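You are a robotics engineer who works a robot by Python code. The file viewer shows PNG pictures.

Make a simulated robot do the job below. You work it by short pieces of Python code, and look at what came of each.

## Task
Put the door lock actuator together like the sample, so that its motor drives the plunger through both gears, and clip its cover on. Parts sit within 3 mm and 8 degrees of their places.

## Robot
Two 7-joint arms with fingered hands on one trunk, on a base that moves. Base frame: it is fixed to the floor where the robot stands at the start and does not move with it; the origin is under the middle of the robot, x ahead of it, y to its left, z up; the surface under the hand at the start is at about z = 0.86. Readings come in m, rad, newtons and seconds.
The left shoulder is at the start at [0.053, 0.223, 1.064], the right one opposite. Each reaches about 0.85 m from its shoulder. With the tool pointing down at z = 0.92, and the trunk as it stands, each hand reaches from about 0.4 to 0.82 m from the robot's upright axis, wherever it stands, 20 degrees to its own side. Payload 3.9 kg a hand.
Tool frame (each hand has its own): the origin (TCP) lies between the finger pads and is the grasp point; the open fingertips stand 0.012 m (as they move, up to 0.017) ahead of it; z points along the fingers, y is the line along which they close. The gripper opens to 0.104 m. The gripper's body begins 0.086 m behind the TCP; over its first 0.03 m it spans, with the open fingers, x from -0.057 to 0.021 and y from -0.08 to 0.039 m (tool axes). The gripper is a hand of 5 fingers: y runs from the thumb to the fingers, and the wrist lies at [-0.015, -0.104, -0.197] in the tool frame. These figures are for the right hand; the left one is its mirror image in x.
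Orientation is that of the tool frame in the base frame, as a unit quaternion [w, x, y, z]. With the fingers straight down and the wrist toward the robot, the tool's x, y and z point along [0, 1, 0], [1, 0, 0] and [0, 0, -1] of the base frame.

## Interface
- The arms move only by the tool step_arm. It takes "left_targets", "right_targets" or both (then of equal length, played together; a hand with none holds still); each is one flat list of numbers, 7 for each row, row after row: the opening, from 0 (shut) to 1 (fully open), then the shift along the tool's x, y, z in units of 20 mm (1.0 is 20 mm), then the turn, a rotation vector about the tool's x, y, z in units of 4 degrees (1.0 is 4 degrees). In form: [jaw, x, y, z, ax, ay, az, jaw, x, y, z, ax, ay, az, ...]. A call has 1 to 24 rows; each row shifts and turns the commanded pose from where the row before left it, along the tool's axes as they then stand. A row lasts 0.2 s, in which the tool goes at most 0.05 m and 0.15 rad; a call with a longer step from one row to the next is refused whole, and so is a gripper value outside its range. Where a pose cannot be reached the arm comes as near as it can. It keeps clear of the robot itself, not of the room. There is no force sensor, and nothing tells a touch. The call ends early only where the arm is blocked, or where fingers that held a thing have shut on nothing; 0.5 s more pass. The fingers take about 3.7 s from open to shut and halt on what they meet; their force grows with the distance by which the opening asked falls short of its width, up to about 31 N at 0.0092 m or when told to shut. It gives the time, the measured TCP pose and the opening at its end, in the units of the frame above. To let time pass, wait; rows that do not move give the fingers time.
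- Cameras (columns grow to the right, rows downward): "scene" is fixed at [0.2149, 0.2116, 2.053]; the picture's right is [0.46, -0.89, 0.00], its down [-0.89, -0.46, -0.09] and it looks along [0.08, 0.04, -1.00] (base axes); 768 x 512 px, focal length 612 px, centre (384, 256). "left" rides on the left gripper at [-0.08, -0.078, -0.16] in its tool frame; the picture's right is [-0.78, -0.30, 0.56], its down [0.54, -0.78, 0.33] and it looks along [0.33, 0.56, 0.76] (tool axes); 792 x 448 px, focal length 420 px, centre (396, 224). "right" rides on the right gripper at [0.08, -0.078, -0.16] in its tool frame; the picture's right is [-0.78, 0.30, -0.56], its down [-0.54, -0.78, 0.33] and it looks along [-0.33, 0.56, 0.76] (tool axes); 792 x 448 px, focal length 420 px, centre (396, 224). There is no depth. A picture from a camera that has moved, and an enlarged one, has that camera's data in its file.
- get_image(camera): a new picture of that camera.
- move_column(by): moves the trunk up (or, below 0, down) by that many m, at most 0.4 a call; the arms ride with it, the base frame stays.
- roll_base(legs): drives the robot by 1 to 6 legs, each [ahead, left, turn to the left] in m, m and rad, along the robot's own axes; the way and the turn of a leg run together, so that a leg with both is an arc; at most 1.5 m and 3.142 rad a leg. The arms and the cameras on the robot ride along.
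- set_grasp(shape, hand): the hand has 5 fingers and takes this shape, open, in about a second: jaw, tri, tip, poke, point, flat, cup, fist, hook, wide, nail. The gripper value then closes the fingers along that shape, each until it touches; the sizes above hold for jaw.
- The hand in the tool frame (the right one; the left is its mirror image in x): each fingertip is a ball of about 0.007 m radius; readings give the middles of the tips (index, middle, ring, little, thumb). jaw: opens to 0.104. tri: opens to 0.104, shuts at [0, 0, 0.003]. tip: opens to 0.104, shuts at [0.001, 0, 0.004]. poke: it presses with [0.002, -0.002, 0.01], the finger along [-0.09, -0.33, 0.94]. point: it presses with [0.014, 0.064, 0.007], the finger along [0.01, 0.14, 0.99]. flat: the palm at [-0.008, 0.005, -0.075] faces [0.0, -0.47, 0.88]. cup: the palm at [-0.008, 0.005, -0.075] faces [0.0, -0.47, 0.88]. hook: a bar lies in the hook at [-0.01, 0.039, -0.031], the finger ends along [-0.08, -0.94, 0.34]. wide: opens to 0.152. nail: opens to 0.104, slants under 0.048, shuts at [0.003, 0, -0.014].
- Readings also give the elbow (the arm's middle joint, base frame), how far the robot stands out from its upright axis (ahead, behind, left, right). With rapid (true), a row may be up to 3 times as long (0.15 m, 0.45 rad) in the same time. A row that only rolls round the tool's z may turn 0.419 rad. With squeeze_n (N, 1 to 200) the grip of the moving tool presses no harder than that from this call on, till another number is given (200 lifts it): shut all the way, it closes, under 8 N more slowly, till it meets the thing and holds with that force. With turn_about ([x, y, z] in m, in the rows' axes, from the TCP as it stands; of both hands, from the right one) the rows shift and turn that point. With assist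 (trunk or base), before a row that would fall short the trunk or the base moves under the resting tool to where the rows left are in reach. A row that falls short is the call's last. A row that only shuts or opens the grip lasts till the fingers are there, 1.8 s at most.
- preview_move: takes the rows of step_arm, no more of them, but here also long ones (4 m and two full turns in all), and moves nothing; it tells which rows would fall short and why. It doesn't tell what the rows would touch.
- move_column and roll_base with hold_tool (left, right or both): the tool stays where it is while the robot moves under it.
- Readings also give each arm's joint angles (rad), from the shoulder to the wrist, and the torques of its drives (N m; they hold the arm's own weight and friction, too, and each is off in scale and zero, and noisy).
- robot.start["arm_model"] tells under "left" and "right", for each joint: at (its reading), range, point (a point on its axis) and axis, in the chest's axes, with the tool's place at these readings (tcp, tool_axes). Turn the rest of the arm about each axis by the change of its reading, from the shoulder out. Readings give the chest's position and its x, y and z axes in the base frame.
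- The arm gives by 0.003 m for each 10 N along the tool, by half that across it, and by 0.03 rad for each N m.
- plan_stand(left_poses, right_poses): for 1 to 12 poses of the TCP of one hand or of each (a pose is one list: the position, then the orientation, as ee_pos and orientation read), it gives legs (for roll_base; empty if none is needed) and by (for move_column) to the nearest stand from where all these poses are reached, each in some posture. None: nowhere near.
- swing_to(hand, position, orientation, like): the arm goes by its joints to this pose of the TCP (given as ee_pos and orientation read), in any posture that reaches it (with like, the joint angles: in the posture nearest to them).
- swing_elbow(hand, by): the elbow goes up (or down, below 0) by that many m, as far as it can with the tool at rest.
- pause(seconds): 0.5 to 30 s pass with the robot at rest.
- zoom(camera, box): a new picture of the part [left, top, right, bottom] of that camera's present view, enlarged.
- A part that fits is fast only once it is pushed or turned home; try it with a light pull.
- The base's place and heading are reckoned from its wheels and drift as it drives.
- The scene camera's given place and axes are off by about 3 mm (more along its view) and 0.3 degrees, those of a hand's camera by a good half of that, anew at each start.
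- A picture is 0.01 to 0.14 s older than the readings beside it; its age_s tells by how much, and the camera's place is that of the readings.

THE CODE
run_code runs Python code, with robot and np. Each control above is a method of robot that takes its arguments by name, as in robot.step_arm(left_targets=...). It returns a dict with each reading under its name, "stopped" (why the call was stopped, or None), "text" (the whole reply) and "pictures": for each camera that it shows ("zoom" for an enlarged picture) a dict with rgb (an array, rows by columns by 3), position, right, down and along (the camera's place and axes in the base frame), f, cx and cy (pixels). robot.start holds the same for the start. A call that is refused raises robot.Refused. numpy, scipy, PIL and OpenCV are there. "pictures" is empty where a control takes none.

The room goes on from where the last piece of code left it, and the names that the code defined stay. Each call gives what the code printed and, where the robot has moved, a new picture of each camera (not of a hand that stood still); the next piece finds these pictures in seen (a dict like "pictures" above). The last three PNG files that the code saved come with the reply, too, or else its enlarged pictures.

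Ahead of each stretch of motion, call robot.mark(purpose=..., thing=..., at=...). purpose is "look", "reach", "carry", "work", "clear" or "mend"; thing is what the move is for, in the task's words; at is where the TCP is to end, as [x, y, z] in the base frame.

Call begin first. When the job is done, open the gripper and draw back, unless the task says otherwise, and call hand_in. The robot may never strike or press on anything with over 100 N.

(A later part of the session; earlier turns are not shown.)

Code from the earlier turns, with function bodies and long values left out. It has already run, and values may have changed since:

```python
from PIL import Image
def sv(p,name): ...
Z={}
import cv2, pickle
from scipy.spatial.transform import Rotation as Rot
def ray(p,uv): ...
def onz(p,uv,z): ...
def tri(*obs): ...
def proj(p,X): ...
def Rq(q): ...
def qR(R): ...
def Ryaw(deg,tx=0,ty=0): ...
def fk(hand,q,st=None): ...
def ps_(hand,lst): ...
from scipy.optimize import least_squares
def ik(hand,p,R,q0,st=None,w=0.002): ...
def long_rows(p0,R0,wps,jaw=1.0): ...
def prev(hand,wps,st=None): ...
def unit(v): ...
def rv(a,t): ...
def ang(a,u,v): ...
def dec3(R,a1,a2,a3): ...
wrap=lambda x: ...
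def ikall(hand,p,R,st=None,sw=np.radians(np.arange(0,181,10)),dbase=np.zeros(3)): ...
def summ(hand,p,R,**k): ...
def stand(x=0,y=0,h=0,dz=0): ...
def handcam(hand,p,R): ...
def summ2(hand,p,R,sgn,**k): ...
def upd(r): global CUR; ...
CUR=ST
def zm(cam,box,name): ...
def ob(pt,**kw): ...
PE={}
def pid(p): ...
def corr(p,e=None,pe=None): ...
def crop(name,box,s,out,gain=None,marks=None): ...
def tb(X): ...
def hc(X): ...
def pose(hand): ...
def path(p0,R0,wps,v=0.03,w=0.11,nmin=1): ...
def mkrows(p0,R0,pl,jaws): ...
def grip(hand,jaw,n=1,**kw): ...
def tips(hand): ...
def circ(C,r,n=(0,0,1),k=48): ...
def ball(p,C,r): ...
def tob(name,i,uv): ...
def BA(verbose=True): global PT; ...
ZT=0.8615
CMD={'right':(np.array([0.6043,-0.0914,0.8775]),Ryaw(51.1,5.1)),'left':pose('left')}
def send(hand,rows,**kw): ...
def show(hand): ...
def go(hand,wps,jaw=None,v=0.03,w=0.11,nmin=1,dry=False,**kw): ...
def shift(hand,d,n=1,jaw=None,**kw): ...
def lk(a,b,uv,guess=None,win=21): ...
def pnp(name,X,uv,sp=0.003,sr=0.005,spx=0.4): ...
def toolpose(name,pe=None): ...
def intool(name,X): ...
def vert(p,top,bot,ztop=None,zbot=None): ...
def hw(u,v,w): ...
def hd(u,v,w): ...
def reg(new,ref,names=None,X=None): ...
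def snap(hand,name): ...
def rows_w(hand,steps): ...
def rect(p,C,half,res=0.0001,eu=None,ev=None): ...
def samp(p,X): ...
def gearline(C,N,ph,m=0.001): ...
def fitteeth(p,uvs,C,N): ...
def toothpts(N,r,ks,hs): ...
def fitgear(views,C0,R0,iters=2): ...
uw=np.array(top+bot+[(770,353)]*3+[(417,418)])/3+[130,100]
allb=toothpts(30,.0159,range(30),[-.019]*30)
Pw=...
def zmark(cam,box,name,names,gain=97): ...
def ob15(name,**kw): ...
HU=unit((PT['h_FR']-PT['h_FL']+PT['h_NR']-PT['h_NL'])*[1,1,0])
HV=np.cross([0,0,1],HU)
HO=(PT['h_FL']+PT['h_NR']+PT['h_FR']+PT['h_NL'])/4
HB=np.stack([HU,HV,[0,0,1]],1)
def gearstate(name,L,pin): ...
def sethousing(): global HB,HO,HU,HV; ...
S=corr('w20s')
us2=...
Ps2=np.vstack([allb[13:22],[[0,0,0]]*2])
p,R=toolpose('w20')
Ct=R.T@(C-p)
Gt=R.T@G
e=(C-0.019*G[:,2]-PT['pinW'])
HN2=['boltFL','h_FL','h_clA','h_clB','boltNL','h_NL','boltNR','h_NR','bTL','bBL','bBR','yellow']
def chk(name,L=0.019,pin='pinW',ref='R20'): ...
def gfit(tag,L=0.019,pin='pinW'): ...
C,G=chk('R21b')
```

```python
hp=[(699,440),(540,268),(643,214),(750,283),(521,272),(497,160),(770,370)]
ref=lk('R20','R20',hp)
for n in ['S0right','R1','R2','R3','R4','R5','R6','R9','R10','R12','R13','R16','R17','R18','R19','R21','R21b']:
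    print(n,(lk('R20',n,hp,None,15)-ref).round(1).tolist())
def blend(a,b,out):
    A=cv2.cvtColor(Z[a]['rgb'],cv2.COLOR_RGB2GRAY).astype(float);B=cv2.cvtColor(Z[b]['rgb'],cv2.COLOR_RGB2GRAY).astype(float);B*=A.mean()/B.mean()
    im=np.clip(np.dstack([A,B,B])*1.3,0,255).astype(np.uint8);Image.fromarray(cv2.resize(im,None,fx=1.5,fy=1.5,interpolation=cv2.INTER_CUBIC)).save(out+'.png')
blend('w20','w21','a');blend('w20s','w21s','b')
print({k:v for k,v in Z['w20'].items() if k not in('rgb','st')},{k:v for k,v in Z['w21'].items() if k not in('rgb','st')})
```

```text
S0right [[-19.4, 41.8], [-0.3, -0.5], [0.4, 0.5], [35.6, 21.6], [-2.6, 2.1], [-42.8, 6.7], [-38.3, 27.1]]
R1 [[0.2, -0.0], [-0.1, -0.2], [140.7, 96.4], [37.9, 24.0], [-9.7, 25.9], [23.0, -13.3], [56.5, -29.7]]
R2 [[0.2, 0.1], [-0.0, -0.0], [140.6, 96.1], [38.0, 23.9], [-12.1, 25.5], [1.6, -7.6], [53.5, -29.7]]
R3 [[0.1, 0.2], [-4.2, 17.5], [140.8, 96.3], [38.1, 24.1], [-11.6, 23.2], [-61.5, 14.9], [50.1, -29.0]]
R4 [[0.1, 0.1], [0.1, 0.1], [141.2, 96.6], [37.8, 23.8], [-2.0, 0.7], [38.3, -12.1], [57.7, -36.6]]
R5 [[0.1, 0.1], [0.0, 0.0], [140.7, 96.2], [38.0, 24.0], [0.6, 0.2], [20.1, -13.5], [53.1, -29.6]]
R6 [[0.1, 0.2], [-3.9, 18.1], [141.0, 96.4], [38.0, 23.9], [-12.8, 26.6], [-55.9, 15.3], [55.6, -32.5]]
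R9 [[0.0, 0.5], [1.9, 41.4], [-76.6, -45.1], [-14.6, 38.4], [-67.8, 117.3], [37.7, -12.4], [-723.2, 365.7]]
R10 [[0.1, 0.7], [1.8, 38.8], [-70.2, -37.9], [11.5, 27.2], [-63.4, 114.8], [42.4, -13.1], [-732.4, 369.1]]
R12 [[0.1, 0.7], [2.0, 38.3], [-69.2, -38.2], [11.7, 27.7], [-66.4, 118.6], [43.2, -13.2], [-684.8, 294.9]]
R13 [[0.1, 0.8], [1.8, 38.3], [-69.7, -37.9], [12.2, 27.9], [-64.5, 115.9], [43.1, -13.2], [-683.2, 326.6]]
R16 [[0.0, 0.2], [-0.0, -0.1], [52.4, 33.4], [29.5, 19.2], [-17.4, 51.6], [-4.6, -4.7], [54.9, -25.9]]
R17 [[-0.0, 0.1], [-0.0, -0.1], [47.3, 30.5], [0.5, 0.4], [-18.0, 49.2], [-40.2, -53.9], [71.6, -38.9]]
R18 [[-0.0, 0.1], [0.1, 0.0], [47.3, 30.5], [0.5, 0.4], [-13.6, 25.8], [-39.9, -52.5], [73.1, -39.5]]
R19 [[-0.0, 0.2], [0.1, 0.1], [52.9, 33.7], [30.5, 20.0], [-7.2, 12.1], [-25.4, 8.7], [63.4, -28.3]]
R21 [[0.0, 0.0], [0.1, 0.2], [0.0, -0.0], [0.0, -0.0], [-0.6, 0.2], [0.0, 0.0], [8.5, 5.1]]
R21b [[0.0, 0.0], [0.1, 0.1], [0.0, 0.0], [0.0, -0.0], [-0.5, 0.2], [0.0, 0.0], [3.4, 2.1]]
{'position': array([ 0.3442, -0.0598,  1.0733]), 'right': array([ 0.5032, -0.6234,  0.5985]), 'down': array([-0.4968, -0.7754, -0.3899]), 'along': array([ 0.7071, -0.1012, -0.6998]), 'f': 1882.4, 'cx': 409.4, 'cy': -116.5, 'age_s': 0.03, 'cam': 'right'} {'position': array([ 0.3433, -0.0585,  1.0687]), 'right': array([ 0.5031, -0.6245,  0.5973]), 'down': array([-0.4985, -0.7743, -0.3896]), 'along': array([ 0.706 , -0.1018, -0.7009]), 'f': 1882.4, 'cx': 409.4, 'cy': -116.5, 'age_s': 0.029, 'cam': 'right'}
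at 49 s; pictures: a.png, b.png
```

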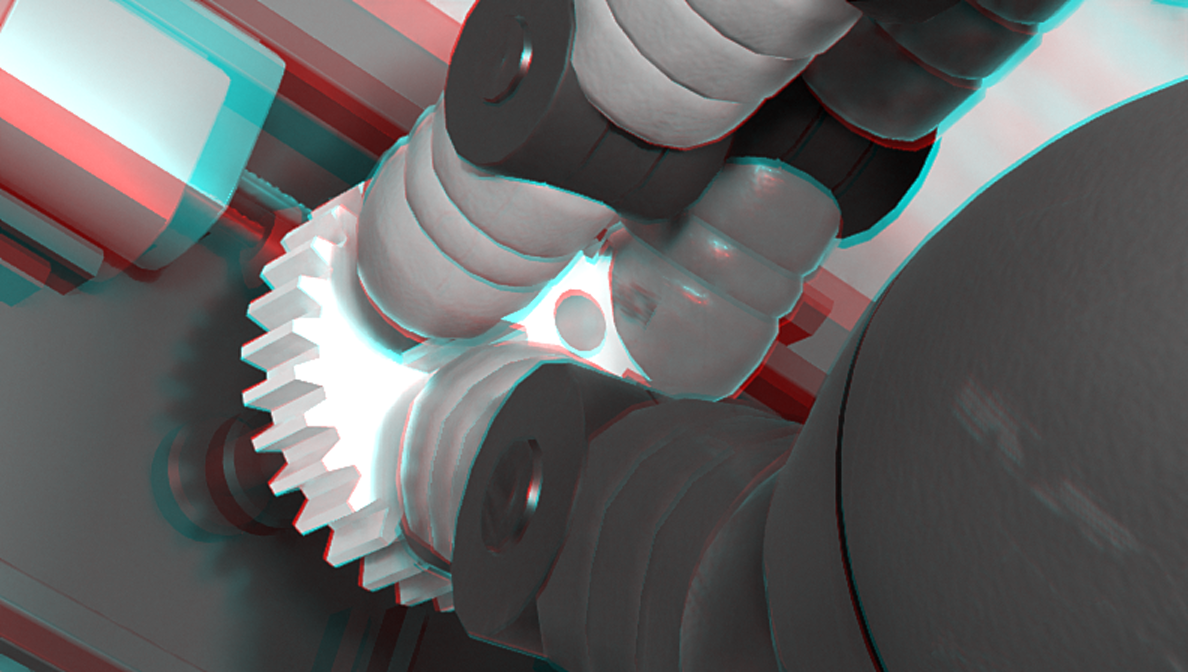

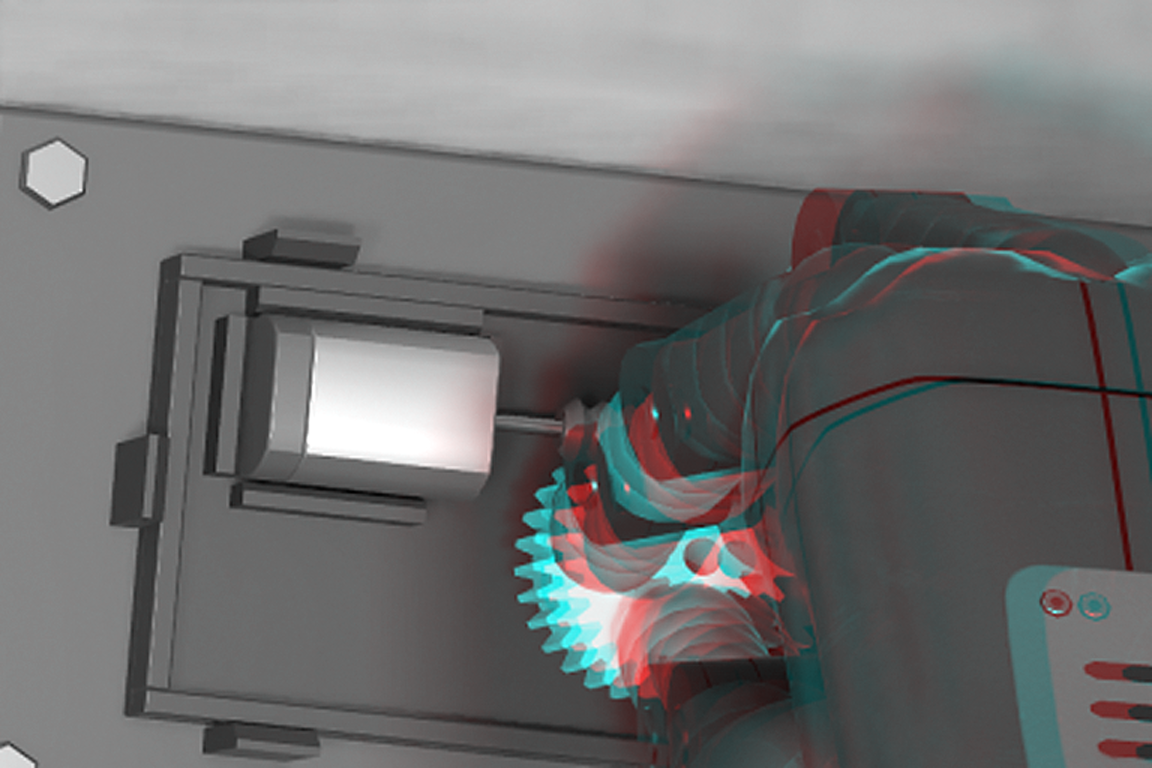

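```python
def match(a,b,X,hw_=22,sr=16,n=(0,0,1)):
    A,B=corr(a),corr(b);ga=cv2.cvtColor(A['rgb'],cv2.COLOR_RGB2GRAY).astype(np.float32);gb=cv2.cvtColor(B['rgb'],cv2.COLOR_RGB2GRAY).astype(np.float32)
    ub=proj(B,X);c=np.round(ub).astype(int);m=hw_+sr
    if c[0]<m or c[1]<m or c[0]+m>=gb.shape[1] or c[1]+m>=gb.shape[0]: return None,0
    Q=X+0.003*np.array([[1,0,0],[0,1,0],[-1,0,0],[0,-1,0]])
    Hm=cv2.getPerspectiveTransform((proj(B,Q)-0.5-(c-hw_)).astype(np.float32),(proj(A,Q)-0.5).astype(np.float32))
    T=cv2.warpPerspective(ga,Hm,(2*hw_+1,2*hw_+1),flags=cv2.INTER_LINEAR|cv2.WARP_INVERSE_MAP,borderMode=cv2.BORDER_REPLICATE)
    d,s=peak(gb[c[1]-m:c[1]+m+1,c[0]-m:c[0]+m+1],T,sr);return (None,0) if d is None else (ub+d,s)
def peak(I,T,sr):
    r=cv2.matchTemplate(I,T,cv2.TM_CCOEFF_NORMED);j,i=np.unravel_index(r.argmax(),r.shape)
    if min(i,j)==0 or max(i,j)==2*sr: return None,0
    dx=(r[j,i-1]-r[j,i+1])/(2*(r[j,i-1]+r[j,i+1]-2*r[j,i]));dy=(r[j-1,i]-r[j+1,i])/(2*(r[j-1,i]+r[j+1,i]-2*r[j,i]))
    return np.array([i+dx-sr,j+dy-sr]),r[j,i]
def match2(a,b,ua,ub,hw_=10,sr=8):
    ga=cv2.cvtColor(Z[a]['rgb'],cv2.COLOR_RGB2GRAY).astype(np.float32);gb=cv2.cvtColor(Z[b]['rgb'],cv2.COLOR_RGB2GRAY).astype(np.float32)
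    T=cv2.getRectSubPix(ga,(2*hw_+1,)*2,tuple(map(float,ua-0.5)));I=cv2.getRectSubPix(gb,(2*(hw_+sr)+1,)*2,tuple(map(float,ub-0.5)))
    d,s=peak(I,T,sr);return (None,0) if d is None else (ub+d,s)
def zq(cam,box,name):
    p=robot.zoom(camera=cam,box=[int(round(b)) for b in box])['pictures']['zoom'];p['cam']=cam;p['st']=CUR;Z[name]=p
def regz(tag,sets,hand='right'):
    obs=[]
    for i,(ref,box,X) in enumerate(sets):
        nm=f'z{tag}_{i}';zq(hand,box,nm)
        for x in X:
            uv,s=match(ref,nm,x)
            if s>0.8: obs.append((nm,x,uv))
    sg=np.array([.002]*3+[.002]*3)
    s=least_squares(lambda x:np.r_[np.concatenate([proj(corr(n,None,x*sg),X)-uv for n,X,uv in obs])/0.5,x],np.zeros(6),loss='soft_l1')
    PE[pid(Z[nm])]=s.x*sg;print('n',len(obs),'rms',(0.5*np.sqrt((s.fun[:-6]**2).mean())).round(2),'pe',(s.x*sg*1000).round(1));return nm
zf=HO[2]
SET20=[('h20a',[205,180,381,280],[PT[n] for n in('boltFL','h_FL','h_clA','h_clB')]+[onz(corr('h20a'),np.array(u)/1.5,zf+d) for u,d in [((262,597),-.008),((390,432),.005),((347,25),-.008)]]),
 ('h20b',[165,260,376,380],[PT['boltNL'],PT['h_NL']]+[onz(corr('h20b'),np.array(u)/1.5,zf+d) for u,d in [((436,375),-.008),((535,428),-.008)]]),
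 ('h20c',[290,345,466,445],[PT['boltNR'],PT['h_NR']]+[onz(corr('h20c'),np.array(u)/1.5,zf+d) for u,d in [((511,313),-.008),((607,363),-.008)]]),
 ('s20',[355,0,540,150],[PT['s_white'],PT['s_yellow'],PT['s_eye']])]
nm=regz('21',SET20);C,G=gearstate(nm,0.019,'pinW')
def gfit(tag,L=0.019,pin='pinW'):
    zm('right',[305,250,481,350],'w'+tag);zm('scene',[550,232,622,280],'w'+tag+'s')
    p,R=toolpose('w'+tag);C=p+R@Ct;G=R@Gt;S=corr('w'+tag+'s')
    ma=[match2('w20','w'+tag,u,u,12 if np.any(P) else 26,12) for u,P in zip(uw,Pw)];ia=[i for i,m in enumerate(ma) if m[1]>0.75];a=np.array([ma[i][0] for i in ia])
    C,G=fitgear([(corr('w'+tag),Pw[ia],a,0.7)],C,G)
    print(len(ia),'HAND bottom-pin',((C-L*G[:,2]-PT[pin])@HB*1000).round(2),'rot',np.degrees(Rot.from_matrix(HB.T@G).as_rotvec()).round(1))
    pr=proj(S,C+Ps2@G.T);mb=[match2('w20s','w'+tag+'s',u,v,9 if np.any(P) else 15,8) for u,v,P in zip(us2,pr,Ps2)];ib=[i for i,m in enumerate(mb) if m[1]>0.75];b=np.array([mb[i][0] for i in ib])
    print(len(ib),'scene-pred px',np.median(b-pr[ib],0).round(1))
    C,G=fitgear([(corr('w'+tag),Pw[ia],a,0.7),(S,Ps2[ib],b,0.7)],C,G)
    print('FIT bottom-pin',((C-L*G[:,2]-PT[pin])@HB*1000).round(2),'rot',np.degrees(Rot.from_matrix(HB.T@G).as_rotvec()).round(1),'in tool',(R.T@(C-p)*1000).round(1),Ct*1000);return C,G
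C,G=gfit('21')
```

```text
n 17 rms 0.46 pe [-0.   0.9  2.   0.6  0.5 -0.1]
bottom-pin [0.2  1.28 0.  ] top-pin [ 0.16  1.27 19.  ] rot [ 0.1 -0.1 -6.2]
rms 1.4399573671395056 sd [0.25 0.1  0.35 0.47 0.58 0.45]
23 HAND bottom-pin [-0.24 -0.05  0.52] rot [-1.4 -0.7 -5.8]
11 scene-pred px [-0.1  0.7]
rms 1.2255204906538937 sd [0.1  0.06 0.13 0.38 0.49 0.37]
FIT bottom-pin [-0.35 -0.18  0.78] rot [-1.3 -0.6 -5.8] in tool [ 0.7  2.  -1.4] [ 0.0573  2.9129 -0.5561]
at 49 s; pictures: w21.png, w21s.png
```

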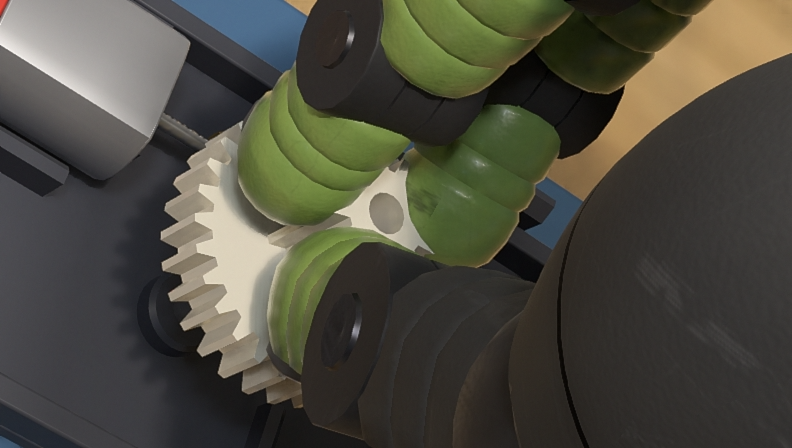

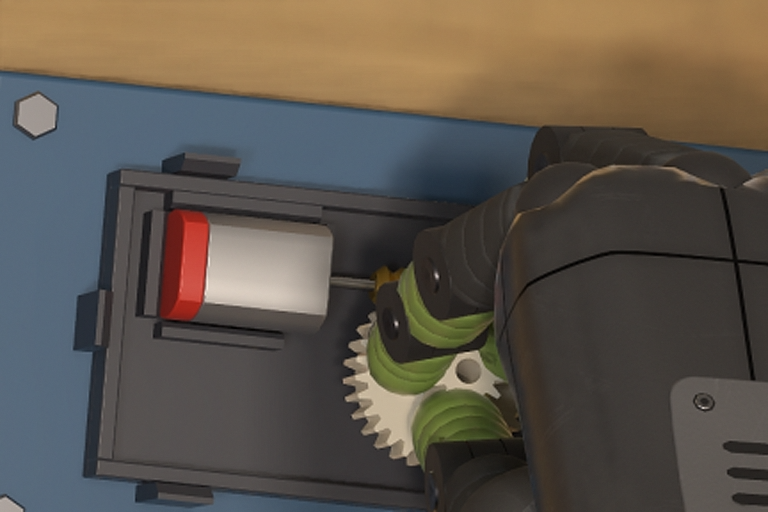

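```python
for u0,z in [((729.5,404),1.035),((454,275),0.962),((415.5,326),0.937),((491.2,373),0.9244)]:
    X=onz(corr('w20s'),u0,z);xt=intool('w20',X);p,R=toolpose('w21');pr=proj(corr('w21s'),p+R@xt)
    m,s=match2('w20s','w21s',np.array(u0,float),pr,14,14)
    s0,s1=Z['w20']['st'],Z['w21']['st']
    xr=Rq(s0['right_orientation']).T@(X-s0['right_ee_pos']);pr2=proj(corr('w21s'),s1['right_ee_pos']+Rq(s1['right_orientation'])@xr)
    print(xt,'obs-pred',m-pr,s,'obs-reading',m-pr2)
print(toolpose('w20')[0],toolpose('w21')[0])
print(Z['w20s']['age_s'],Z['w21s']['age_s'])
```

```text
[-0.0024  0.0011 -0.1118] obs-pred [-1.2426  7.8552] 0.9431523 obs-reading [-3.0808  1.1683]
[ 0.0191  0.0185 -0.0372] obs-pred [-1.8932  7.4376] 0.97431356 obs-reading [-3.5771  2.0282]
[ 0.0172  0.0097 -0.0129] obs-pred [-2.7573  5.6991] 0.974929 obs-reading [-4.3444  0.4358]
[-0.0003  0.003  -0.0005] obs-pred [-3.8545  5.6206] 0.9790967 obs-reading [-5.5408  0.2487]
[ 0.4594 -0.106   0.9236] [ 0.4606 -0.1045  0.9163]
0.02 0.02
at 49 s; pictures: none, as the robot has not moved
```

```python
MT={}
for h in ('right','left'):
    L=[(Rq(p['st'][h+'_orientation']),p) for k,p in Z.items() if p.get('cam')==h and k[0] in 'RS']
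    MT[h]=(np.array([0.08 if h=='right' else -0.08,-0.078,-0.16]),Rot.from_matrix([R.T@np.stack([p['right'],p['down'],p['along']],1) for R,p in L]).mean().as_matrix())
    o=np.array([R.T@(p['position']-p['st'][h+'_ee_pos']) for R,p in L]);print(h,o.mean(0),o.std(0),MT[h][1].T)
def toolof(c,h):
    R=np.stack([c['right'],c['down'],c['along']],1)@MT[h][1].T;R=Rot.from_matrix(R).as_matrix();return c['position']-R@MT[h][0],R
def toolpose(name,pe=None):
    p=Z[name];return toolof(corr(name,np.zeros(6),pe),p['cam'])
for n in ('R9','R10','R12','R13','R16','R17','R18','R19','R20','R21'):
    print(n,((toolpose(n)[0]-Z[n]['st'].get('cmd',CMD)['right'][0])*1000).round(1))
p,R=toolpose('w21');Ct=R.T@(C-p);Gt=R.T@G;print(Ct)
send('right',rows_w('right',[(0,hd(0.3,0.1,-1.0)),(0,hd(0,0,-1.5)),(0,hd(0,-0.1,-2.5))]));show('right')
nm=regz('22',SET20);gearstate(nm,0.019,'pinW');C,G=gfit('22')
```

```text
right [ 0.0801 -0.0777 -0.16  ] [0.0011 0.0012 0.0007] [[-0.7763  0.2958 -0.5566]
 [-0.5344 -0.7773  0.3321]
 [-0.3344  0.5553  0.7615]]
left [-0.0797 -0.0787 -0.1613] [0. 0. 0.] [[-0.7753 -0.2959  0.558 ]
 [ 0.5353 -0.7767  0.332 ]
 [ 0.3351  0.5561  0.7606]]
R9 [ 0.2 -1.2 -0.1]
R10 [-0.4 -0.2  0.1]
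R12 [-0.3 -0.1  0.2]
R13 [-0.7  0.2 -0.1]
R16 [0.4 0.2 0.7]
R17 [ 0.8 -0.4 -0. ]
R18 [0.3 0.2 0.3]
R19 [ 0.4 -0.3  0.1]
R20 [ 0.2 -0.8  0.5]
R21 [ 0.2 -0.5 -0.6]
[-0.0001  0.002  -0.0012]
t 50.1 right [ 0.4597 -0.1025  0.9126] cmd [ 0.4602 -0.1035  0.9121] err mm [-0.5  1.   0.5] rot mrad [3. 2. 0.] w 0.0012 
 q [2.398, 0.705, -2.206, 2.264, 1.066, -0.871, 1.405] elbow [0.2617, -0.4238, 1.2191] 
 tq [11.63, -3.19, 6.84, -3.25, -0.86, 0.21, -0.12] 
 tips [[0.0096, 0.0045, 0.004], [-0.008, 0.0069, 0.0041], [-0.0254, -0.0042, -0.0652], [-0.0374, -0.0053, -0.0711], [0.0003, -0.0077, 0.0019]] chest [0.0154, 0.0001, 1.0692]
n 17 rms 0.67 pe [-0.8 -0.5  1.6  1.4  2.9  0.7]
bottom-pin [-0.38  0.17 -3.43] top-pin [-0.58  0.62 15.56] rot [-1.3 -0.7 -5.8]
rms 1.9233627972685983 sd [0.27 0.1  0.38 0.45 0.62 0.48]
23 HAND bottom-pin [-0.    0.09 -3.76] rot [-2.  -1.4 -5.8]
11 scene-pred px [-0.5  0.7]
rms 1.6009150780177674 sd [0.09 0.05 0.12 0.38 0.48 0.39]
FIT bottom-pin [-0.17 -0.05 -3.47] rot [-2.  -1.2 -5.7] in tool [-0.1  2.  -1.1] [-0.0945  1.9532 -1.2046]
at 50 s; pictures: scene, right, w22.png, w22s.png
```

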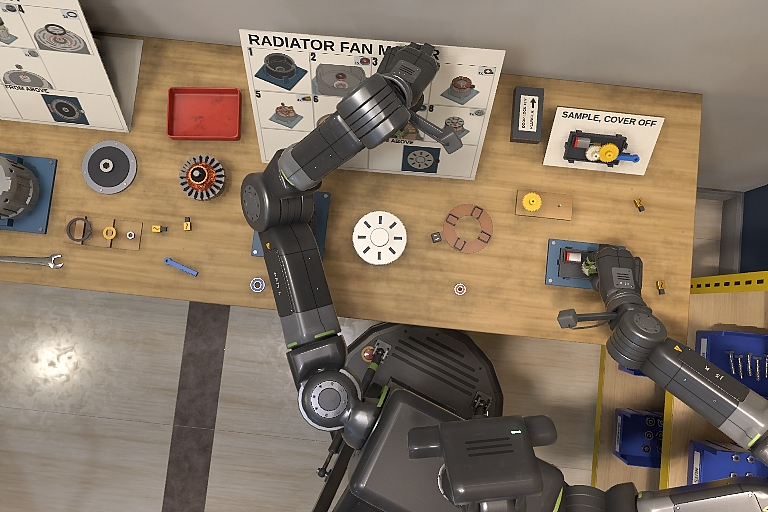

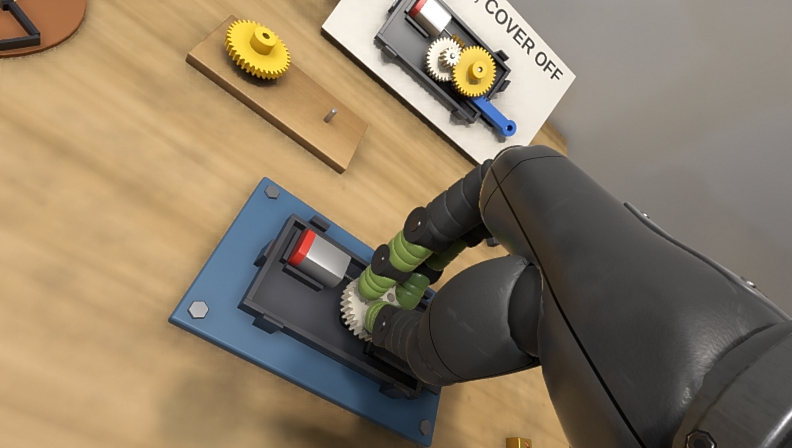

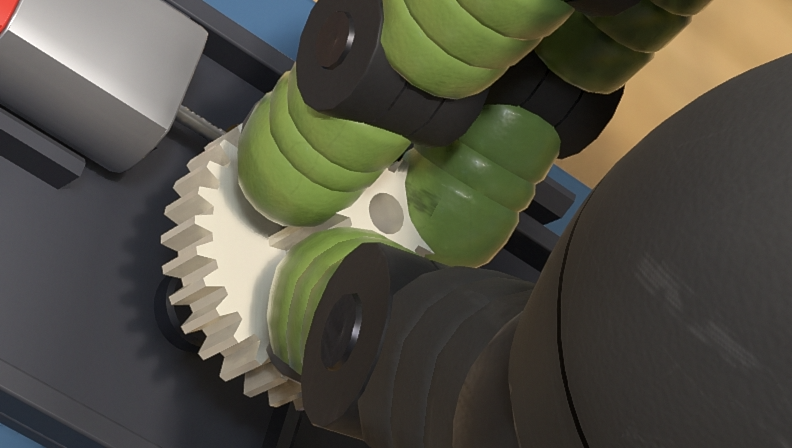

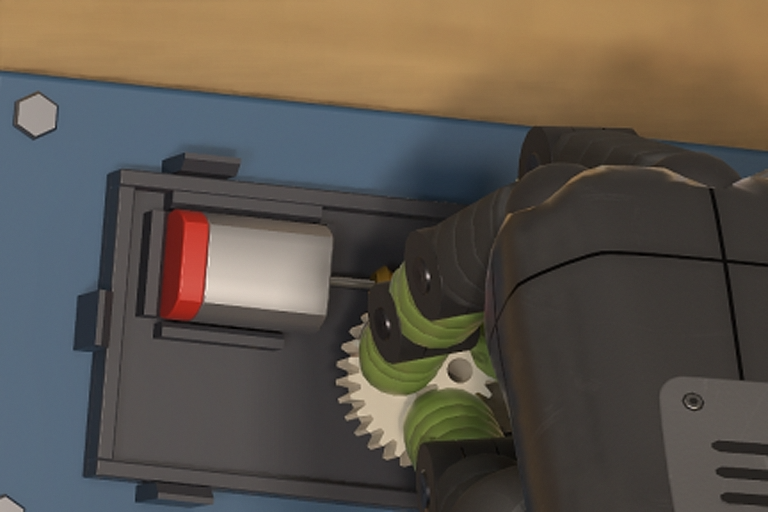

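```python
send('right',rows_w('right',[(0,hd(0.3,-0.35,-2.5)),(0,hd(0.2,-0.2,-3.5)),(0,hd(0,0,-4)),(0,hd(0,0,-3.5)),(0,hd(0,0,-2.5)),(0,hd(0,0,-1.8))]));show('right')
nm=regz('23',SET20);gearstate(nm,0.019,'pinW');C,G=gfit('23')
```

```text
t 51.5 right [ 0.4591 -0.1033  0.8944] cmd [ 0.4599 -0.1041  0.8943] err mm [-0.8  0.8  0.1] rot mrad [3. 2. 0.] w 0.0012 
 q [2.306, 0.731, -2.168, 2.269, 0.99, -0.908, 1.417] elbow [0.2697, -0.4298, 1.1989] 
 tq [11.14, -2.32, 5.88, -2.98, -0.67, -0.3, -0.17] 
 tips [[0.0096, 0.0045, 0.004], [-0.009, 0.0082, 0.0032], [-0.0254, -0.0042, -0.0652], [-0.0374, -0.0053, -0.0711], [0.0003, -0.0077, 0.0019]] chest [0.0149, 0.001, 1.0696]
n 14 rms 2.82 pe [ 0.7  1.5  1.   1.3 -2.4  2.4]
bottom-pin [  0.59  -0.2  -21.48] top-pin [ 0.48  0.21 -2.49] rot [-1.2 -0.4 -5.7]
rms 0.7099125861856832 sd [0.27 0.12 0.41 0.55 0.59 0.41]
20 HAND bottom-pin [  0.35  -0.19 -20.8 ] rot [-0.8 -0.1 -6. ]
11 scene-pred px [0.1 0.4]
rms 0.7053669549402627 sd [0.09 0.08 0.13 0.5  0.49 0.36]
FIT bottom-pin [  0.29  -0.27 -20.71] rot [-0.9  0.1 -6. ] in tool [ 0.   1.9 -2. ] [-0.0945  1.9532 -1.2046]
at 51 s; pictures: scene, right, w23.png, w23s.png
```

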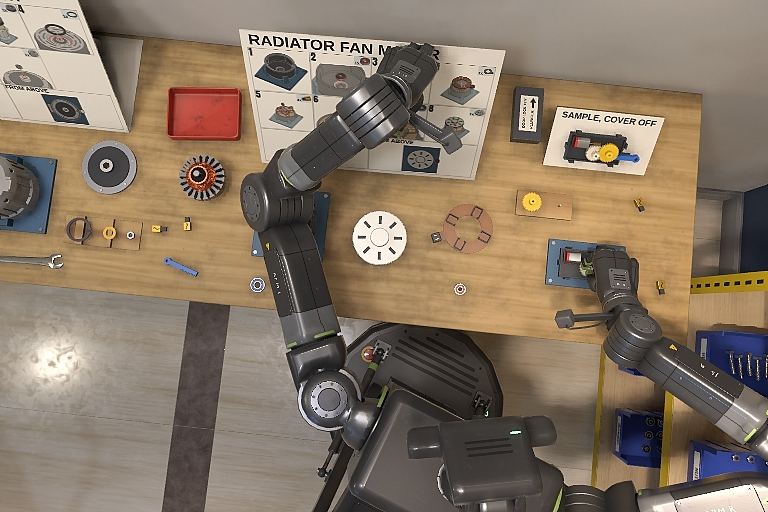

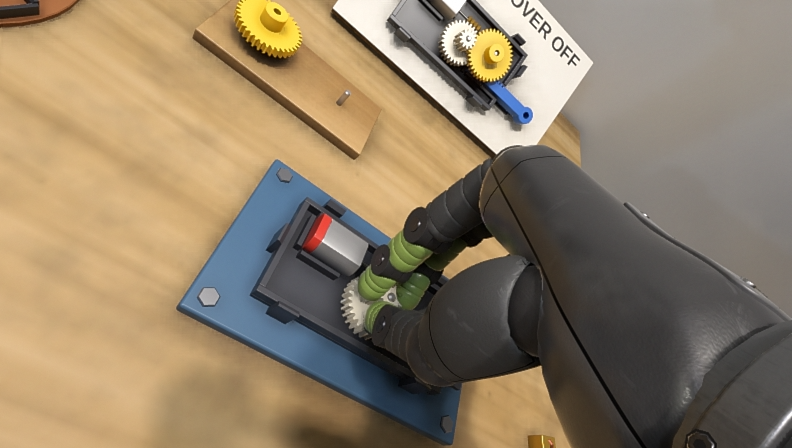

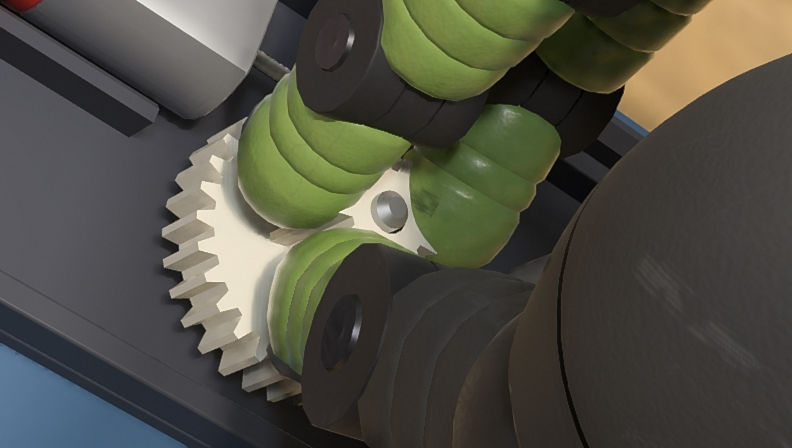

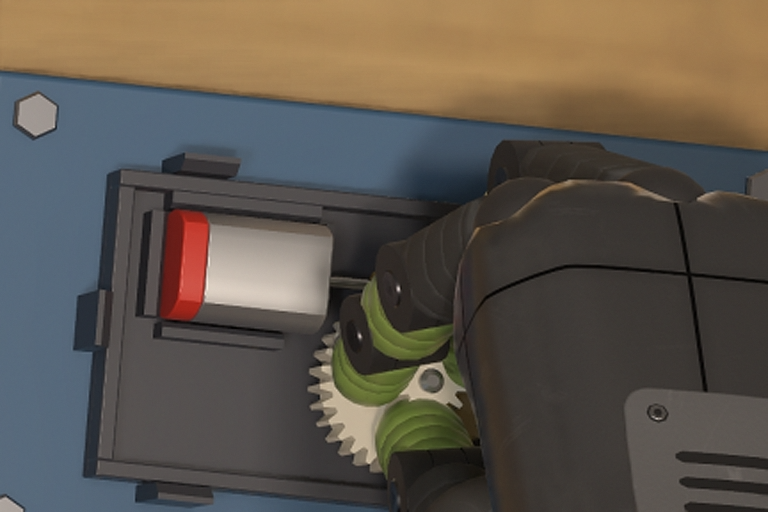

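```python
A=corr('R9')
for n,uv,z in [('caster',(742,252),0.03),('cart',(760,228),0.15),('cart2',(770,295),0.15),('green',(565,42),0.3),('green2',(487,80),0.3),('rod',(460,97),0.8),('wheel',(680,190),0.1),('legs',(650,220),0),('legs',(683,232),0)]:
    X=onz(A,uv,z);print(n,X,tb(X))
S=corr('S0scene')
for n,uv in [('rackL1',(600,350)),('rackL2',(592,480)),('bin',(615,410)),('bin',(615,460))]:
    print(n,[tb(onz(S,uv,z)).round(2) for z in (0,0.3,0.7)])
crop('R9',(430,0,792,320),3,'a',95)
zm('scene',[440,293,768,512],'b');crop('b',(0,0,768,512),1.5,'b',90)
for h in (22,30,35,40):
  for p in [(0.105,0.612,0.872),(0.105,0.612,0.96)]:
    print('heading',h,end='');summ('left',p,Ryaw(4),st=stand(h=h))
```

```text
caster [-2.2977  1.5975  0.03  ] [-2.3395 -1.5364  0.03  ]
cart [-2.3908  1.5057  0.15  ] [-2.289  -1.6571  0.15  ]
cart2 [-1.9984  1.7306  0.15  ] [-2.3514 -1.2091  0.15  ]
green [-1.1428 -0.1363  0.3   ] [-0.2998 -1.1114  0.3   ]
green2 [-0.5874 -0.1752  0.3   ] [-0.0565 -0.6105  0.3   ]
rod [ 0.2089 -0.1407  0.8   ] [0.2085 0.1414 0.8   ]
wheel [-1.8225  0.8673  0.1   ] [-1.4846 -1.3678  0.1   ]
legs [-1.5782  0.8797  0.    ] [-1.405  -1.1365  0.    ]
legs [-1.823   1.1186  0.    ] [-1.718  -1.2745  0.    ]
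rackL1 [array([0.61, 0.2 , 0.  ]), array([0.51, 0.22, 0.3 ]), array([0.37, 0.23, 0.7 ])]
rackL2 [array([ 0.61, -0.22,  0.  ]), array([ 0.51, -0.15,  0.3 ]), array([ 0.36, -0.05,  0.7 ])]
bin [array([0.67, 0.01, 0.  ]), array([0.56, 0.05, 0.3 ]), array([0.41, 0.1 , 0.7 ])]
bin [array([ 0.68, -0.15,  0.  ]), array([ 0.57, -0.09,  0.3 ]), array([ 0.41, -0.  ,  0.7 ])]
heading 22    sw [20, 30, 40, 50, 60, 70, 80, 180] best 60 [-0.55  1.04  1.13  1.92  1.56 -1.43 -0.42] 0.58 [-0.23  0.46  0.94]
   q2>90 sw [50, 60, 70, 80, 90, 100, 110, 120, 130, 160, 170, 180] best 90 [ 1.7   2.01 -1.54  1.92  1.87 -0.99 -0.49] 0.56 [-0.26  0.46  1.07]
heading 22    sw [30, 40, 50, 60, 70] best 60 [-0.73  1.2   1.44  1.87  1.71 -1.53 -0.33] 0.42 [-0.22  0.49  1.  ]
   q2>90 sw [50, 60, 70, 80, 90, 100, 110, 120, 130] best 70 [ 2.03  1.94 -1.46  1.87  1.81 -1.38 -0.35] 0.62 [-0.24  0.48  1.03]
heading 30    sw [20, 30, 40, 50, 60, 70, 80, 170, 180] best 70 [-0.41  1.26  0.82  1.87  1.62 -1.27 -0.38] 0.64 [-0.25  0.48  0.98]
   q2>90 sw [70, 80, 90, 100, 110, 120, 130, 160, 170] best 90 [ 1.67  1.77 -1.51  1.87  1.84 -0.98 -0.43] 0.64 [-0.27  0.48  1.07]
heading 30    sw [30, 40, 50, 60, 70, 180] best 60 [-0.1   1.34  0.78  1.83  1.67 -1.51 -0.29] 0.49 [-0.23  0.5   1.  ]
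   q2>90 sw [70, 80, 90, 100, 110, 120, 130, 160] best 80 [ 1.61  1.73 -1.18  1.83  1.88 -1.23 -0.35] 0.68 [-0.26  0.48  1.07]
heading 35    sw [20, 30, 40, 50, 60, 70, 80, 170, 180] best 70 [ 0.08  1.32  0.32  1.83  1.6  -1.26 -0.36] 0.68 [-0.26  0.48  0.99]
   q2>90 sw [90, 100, 110, 120, 130, 160, 170] best 90 [ 1.53  1.62 -1.37  1.83  1.82 -0.97 -0.4 ] 0.68 [-0.27  0.48  1.07]
heading 35    sw [30, 40, 50, 60, 70, 180] best 70 [ 0.42  1.46  0.13  1.79  1.75 -1.37 -0.3 ] 0.64 [-0.25  0.5   1.04]
   q2>90 sw [80, 90, 100, 110, 120, 130] best 80 [ 0.8   1.6  -0.37  1.79  1.86 -1.23 -0.33] 0.73 [-0.26  0.49  1.07]
heading 40    sw [20, 30, 40, 50, 60, 70, 80, 90] best 70 [ 0.62  1.29 -0.24  1.78  1.59 -1.25 -0.35] 0.73 [-0.26  0.48  0.99]
   q2>90 sw [100, 110, 120, 130, 160] best 110 [-0.27  1.87  0.21  1.78  2.12 -0.71 -0.54] 0.7 [-0.26  0.48  1.15]
heading 40    sw [30, 40, 50, 60, 70, 80, 90, 180] best 80 [ 1.88  1.44 -1.46  1.74  1.84 -1.23 -0.33] 0.78 [-0.26  0.49  1.08]
   q2>90 sw [90, 100, 110, 120, 130] best 100 [-0.16  1.86  0.37  1.74  2.11 -0.97 -0.45] 0.71 [-0.27  0.47  1.15]
at 51 s; pictures: a.png, b.png
```

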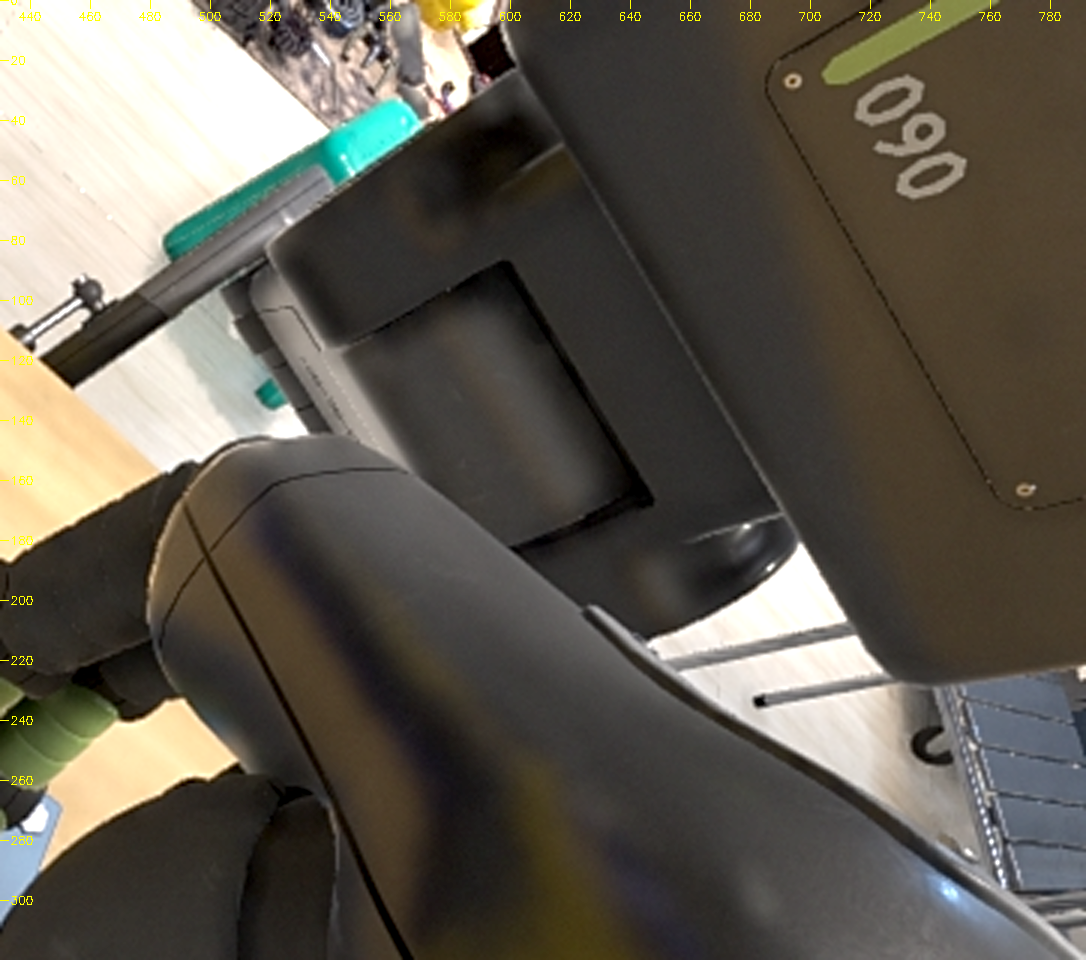

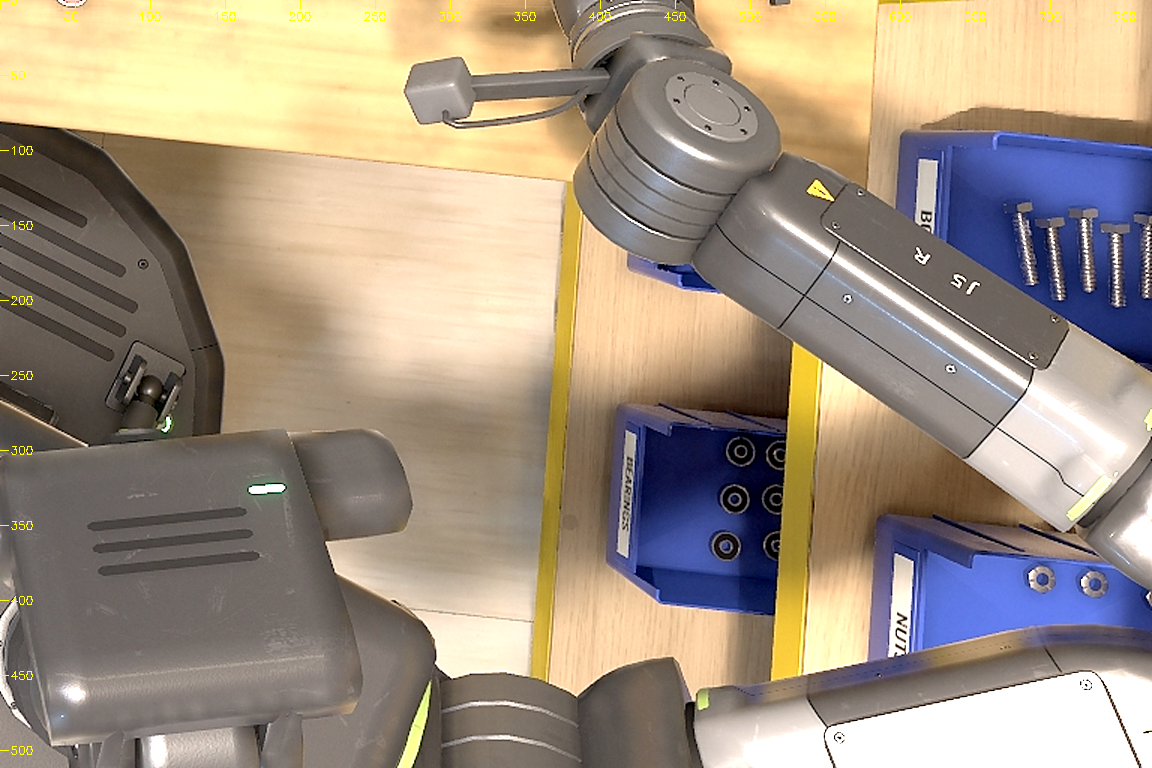

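```python
crop('S0right',(350,380,620,448),4,'a',99)
zm('scene',[660,240,768,312],'b')
o,d=ray(corr('S0scene'),(730,282));n=unit(np.cross(d,[0,0,1]))
for uv in [(490,445),(520,445),(400,440)]:
    o2,d2=ray(corr('S0right'),uv);print(tb(o2+d2*((o-o2)@n)/(d2@n)))
plH=hw(61,-11,4.5);print(plH)
for h in (0,-8,-12):
  for ty in (0,12,20):
    print('heading',h,'ty',ty,end='');summ('left',plH,Ryaw(-159,0,ty),st=stand(h=h))
Rp=Ryaw(15,-25);summ('right',(0.57,-0.07,1.22),Rp)
# sample: where the plunger sits
a,b,e=PT['s_white'],PT['s_yellow'],PT['s_eye'];print(np.linalg.norm(a-b),np.linalg.norm(e-a),np.linalg.norm(e-b))
pw,py=hc(PT['pinW']),hc(PT['pinY'])
print(pw[0]+np.sqrt((1000*np.linalg.norm(e-a))**2-(pw[1]+11)**2-(pw[2]-2.5)**2),py[0]+np.sqrt((1000*np.linalg.norm(e-b))**2-(py[1]+11)**2-(py[2]-2.5)**2))
P=corr('ps');pp={k:onz(P,uv,ZT+0.0095) for k,uv in dict(eye=(225.5,191.5),e1=(547,311),e2=(523,355),n1=(263,183),n2=(243,225),t0=(370,282)).items()};print(pp)
pd=unit(pp['n1']-pp['e1']);print(np.degrees(np.arctan2(pd[1],pd[0])),(pp['eye']-pp['e1'])@pd)
im=rect(P,pp['eye']-0.028*pd,(0.04,0.012),0.00008,pd,np.cross([0,0,1],pd)).copy()
for u in range(-65,10,5): X=int(500+(u+28)/0.08);cv2.line(im,(X,0),(X,12),(255,0,0),1);cv2.putText(im,str(u),(X-12,25),0,0.4,(255,255,0))
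cv2.line(im,(0,150),(1000,150),(255,0,0),1)
Image.fromarray(im).save('c.png')
```

```text
[0.6969 0.4128 0.847 ]
[0.7094 0.4149 0.8908]
[0.6756 0.4093 0.6522]
[ 0.4795 -0.1624  0.8835]
heading 0 ty 0   none
heading 0 ty 12    sw [30, 40, 50, 60, 70, 80, 90, 100, 110, 120] best 90 [ 1.75 -0.24 -1.56  0.67  2.25 -1.61 -1.91] 0.16 [0.37 0.13 1.07]
heading 0 ty 20    sw [10, 20, 30, 40, 50, 60, 70, 80, 90, 100, 110, 120] best 90 [ 1.74 -0.11 -1.56  0.88  2.29 -1.44 -1.94] 0.29 [0.38 0.17 1.07]
heading -8 ty 0    sw [40, 50, 60, 70, 80, 90, 100, 110, 120, 130] best 90 [ 1.75 -0.17 -1.56  0.63  2.21 -1.75 -1.76] 0.23 [0.39 0.09 1.07]
heading -8 ty 12    sw [30, 40, 50, 60, 70, 80, 90, 100, 110, 120] best 90 [ 1.75  0.03 -1.56  0.96  2.25 -1.5  -1.78] 0.43 [0.41 0.16 1.07]
heading -8 ty 20    sw [20, 30, 40, 50, 60, 70, 80, 90, 100, 110, 120] best 90 [ 1.74  0.13 -1.56  1.12  2.27 -1.35 -1.84] 0.53 [0.41 0.19 1.07]
heading -12 ty 0    sw [40, 50, 60, 70, 80, 90, 100, 110, 120, 130] best 100 [ 1.81 -0.03 -1.72  0.8   2.38 -1.64 -1.74] 0.37 [0.41 0.11 1.09]
heading -12 ty 12    sw [30, 40, 50, 60, 70, 80, 90, 100, 110, 120] best 90 [ 1.75  0.15 -1.56  1.08  2.25 -1.46 -1.73] 0.54 [0.42 0.17 1.07]
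heading -12 ty 20    sw [20, 30, 40, 50, 60, 70, 80, 90, 100, 110, 120] best 80 [ 1.64  0.23 -1.4   1.22  2.11 -1.4  -1.73] 0.6 [0.42 0.2  1.04]
    sw [0, 10, 20, 30, 40, 50, 60, 70, 80, 90, 100, 110, 120, 130, 140] best 90 [ 2.28  0.56 -1.38  1.62  1.26 -1.31  0.89] 0.69 [ 0.29 -0.38  1.22]
   q2>90 sw [90, 100] best 100 [-0.72  2.57  1.56  1.62  1.37 -1.18  0.92] -0.01 [ 0.27 -0.38  1.25]
0.024186983563973877 0.08173756443793427 0.060705251308066525
79.90187382186639 80.63327329794049
{'eye': array([0.1082, 0.6271, 0.871 ]), 'e1': array([0.1155, 0.5647, 0.871 ]), 'e2': array([0.1065, 0.5647, 0.871 ]), 'n1': array([0.1127, 0.6218, 0.871 ]), 'n2': array([0.1043, 0.6214, 0.871 ]), 't0': array([0.1056, 0.5958, 0.871 ])}
92.83179220611405 0.06276543484402176
at 51 s; pictures: a.png, b.png, c.png
```

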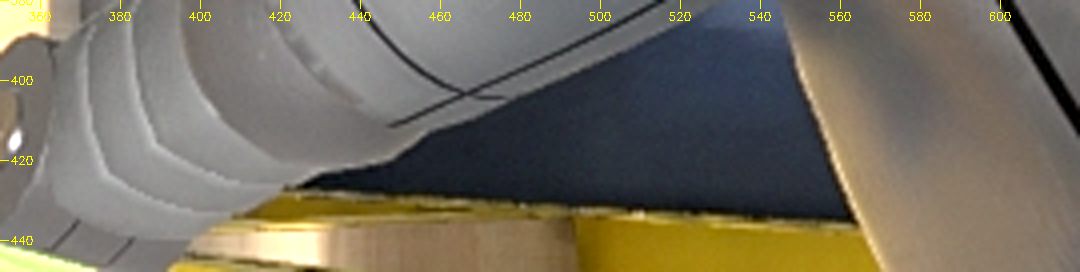

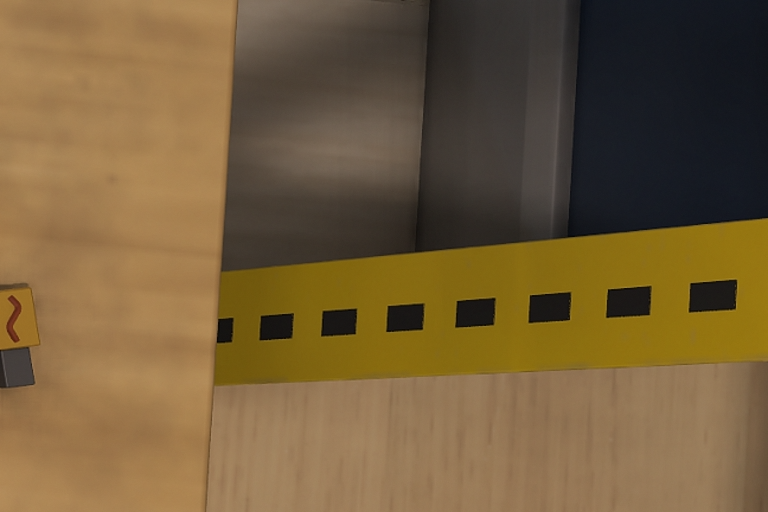

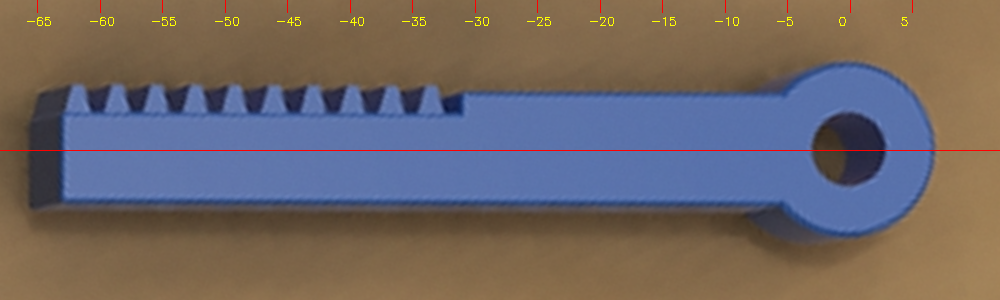

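```python
park=np.array([0.56,-0.09,1.21]);p0,R0=CMD['right']
wps=[(p0+[0,0,0.03],R0),(p0+[0.02,0,0.1],R0),(park,Ryaw(21,-22))]
go('right',wps,dry=True,v=0.04)
robot.mark(purpose='clear',thing='white gear',at=park.tolist())
send('right',[[0.16,0,0,0,0,0,0]])
go('right',wps,jaw=0.4,v=0.04)
zm('scene',[541,234,631,294],'hs2');
```

```text
10 rows; every row is in reach
right fingertips at the last pose, as now bent (base frame): [[0.562, -0.08, 1.208], [0.571, -0.095, 1.21], [0.543, -0.123, 1.269], [0.544, -0.136, 1.274], [0.554, -0.092, 1.205]]
t 55.6 right [ 0.5582 -0.0874  1.2081] cmd [ 0.56 -0.09  1.21] err mm [-1.8  2.6 -1.9] rot mrad [3. 2. 2.] w 0.0419 
 q [2.627, 0.63, -1.878, 1.648, 1.655, -0.948, 0.766] elbow [0.2257, -0.4001, 1.2772] 
 tq [12.46, -1.42, 6.46, -5.02, -0.69, 0.84, -0.05] 
 tips [[0.0093, 0.0283, 0.0042], [-0.0096, 0.0281, 0.0048], [-0.0249, -0.0073, -0.055], [-0.0358, -0.0073, -0.0624], [0.0002, -0.0277, 0.0034]] chest [0.0153, 0.0007, 1.0697]
at 56 s; pictures: scene, right, hs2.png
```

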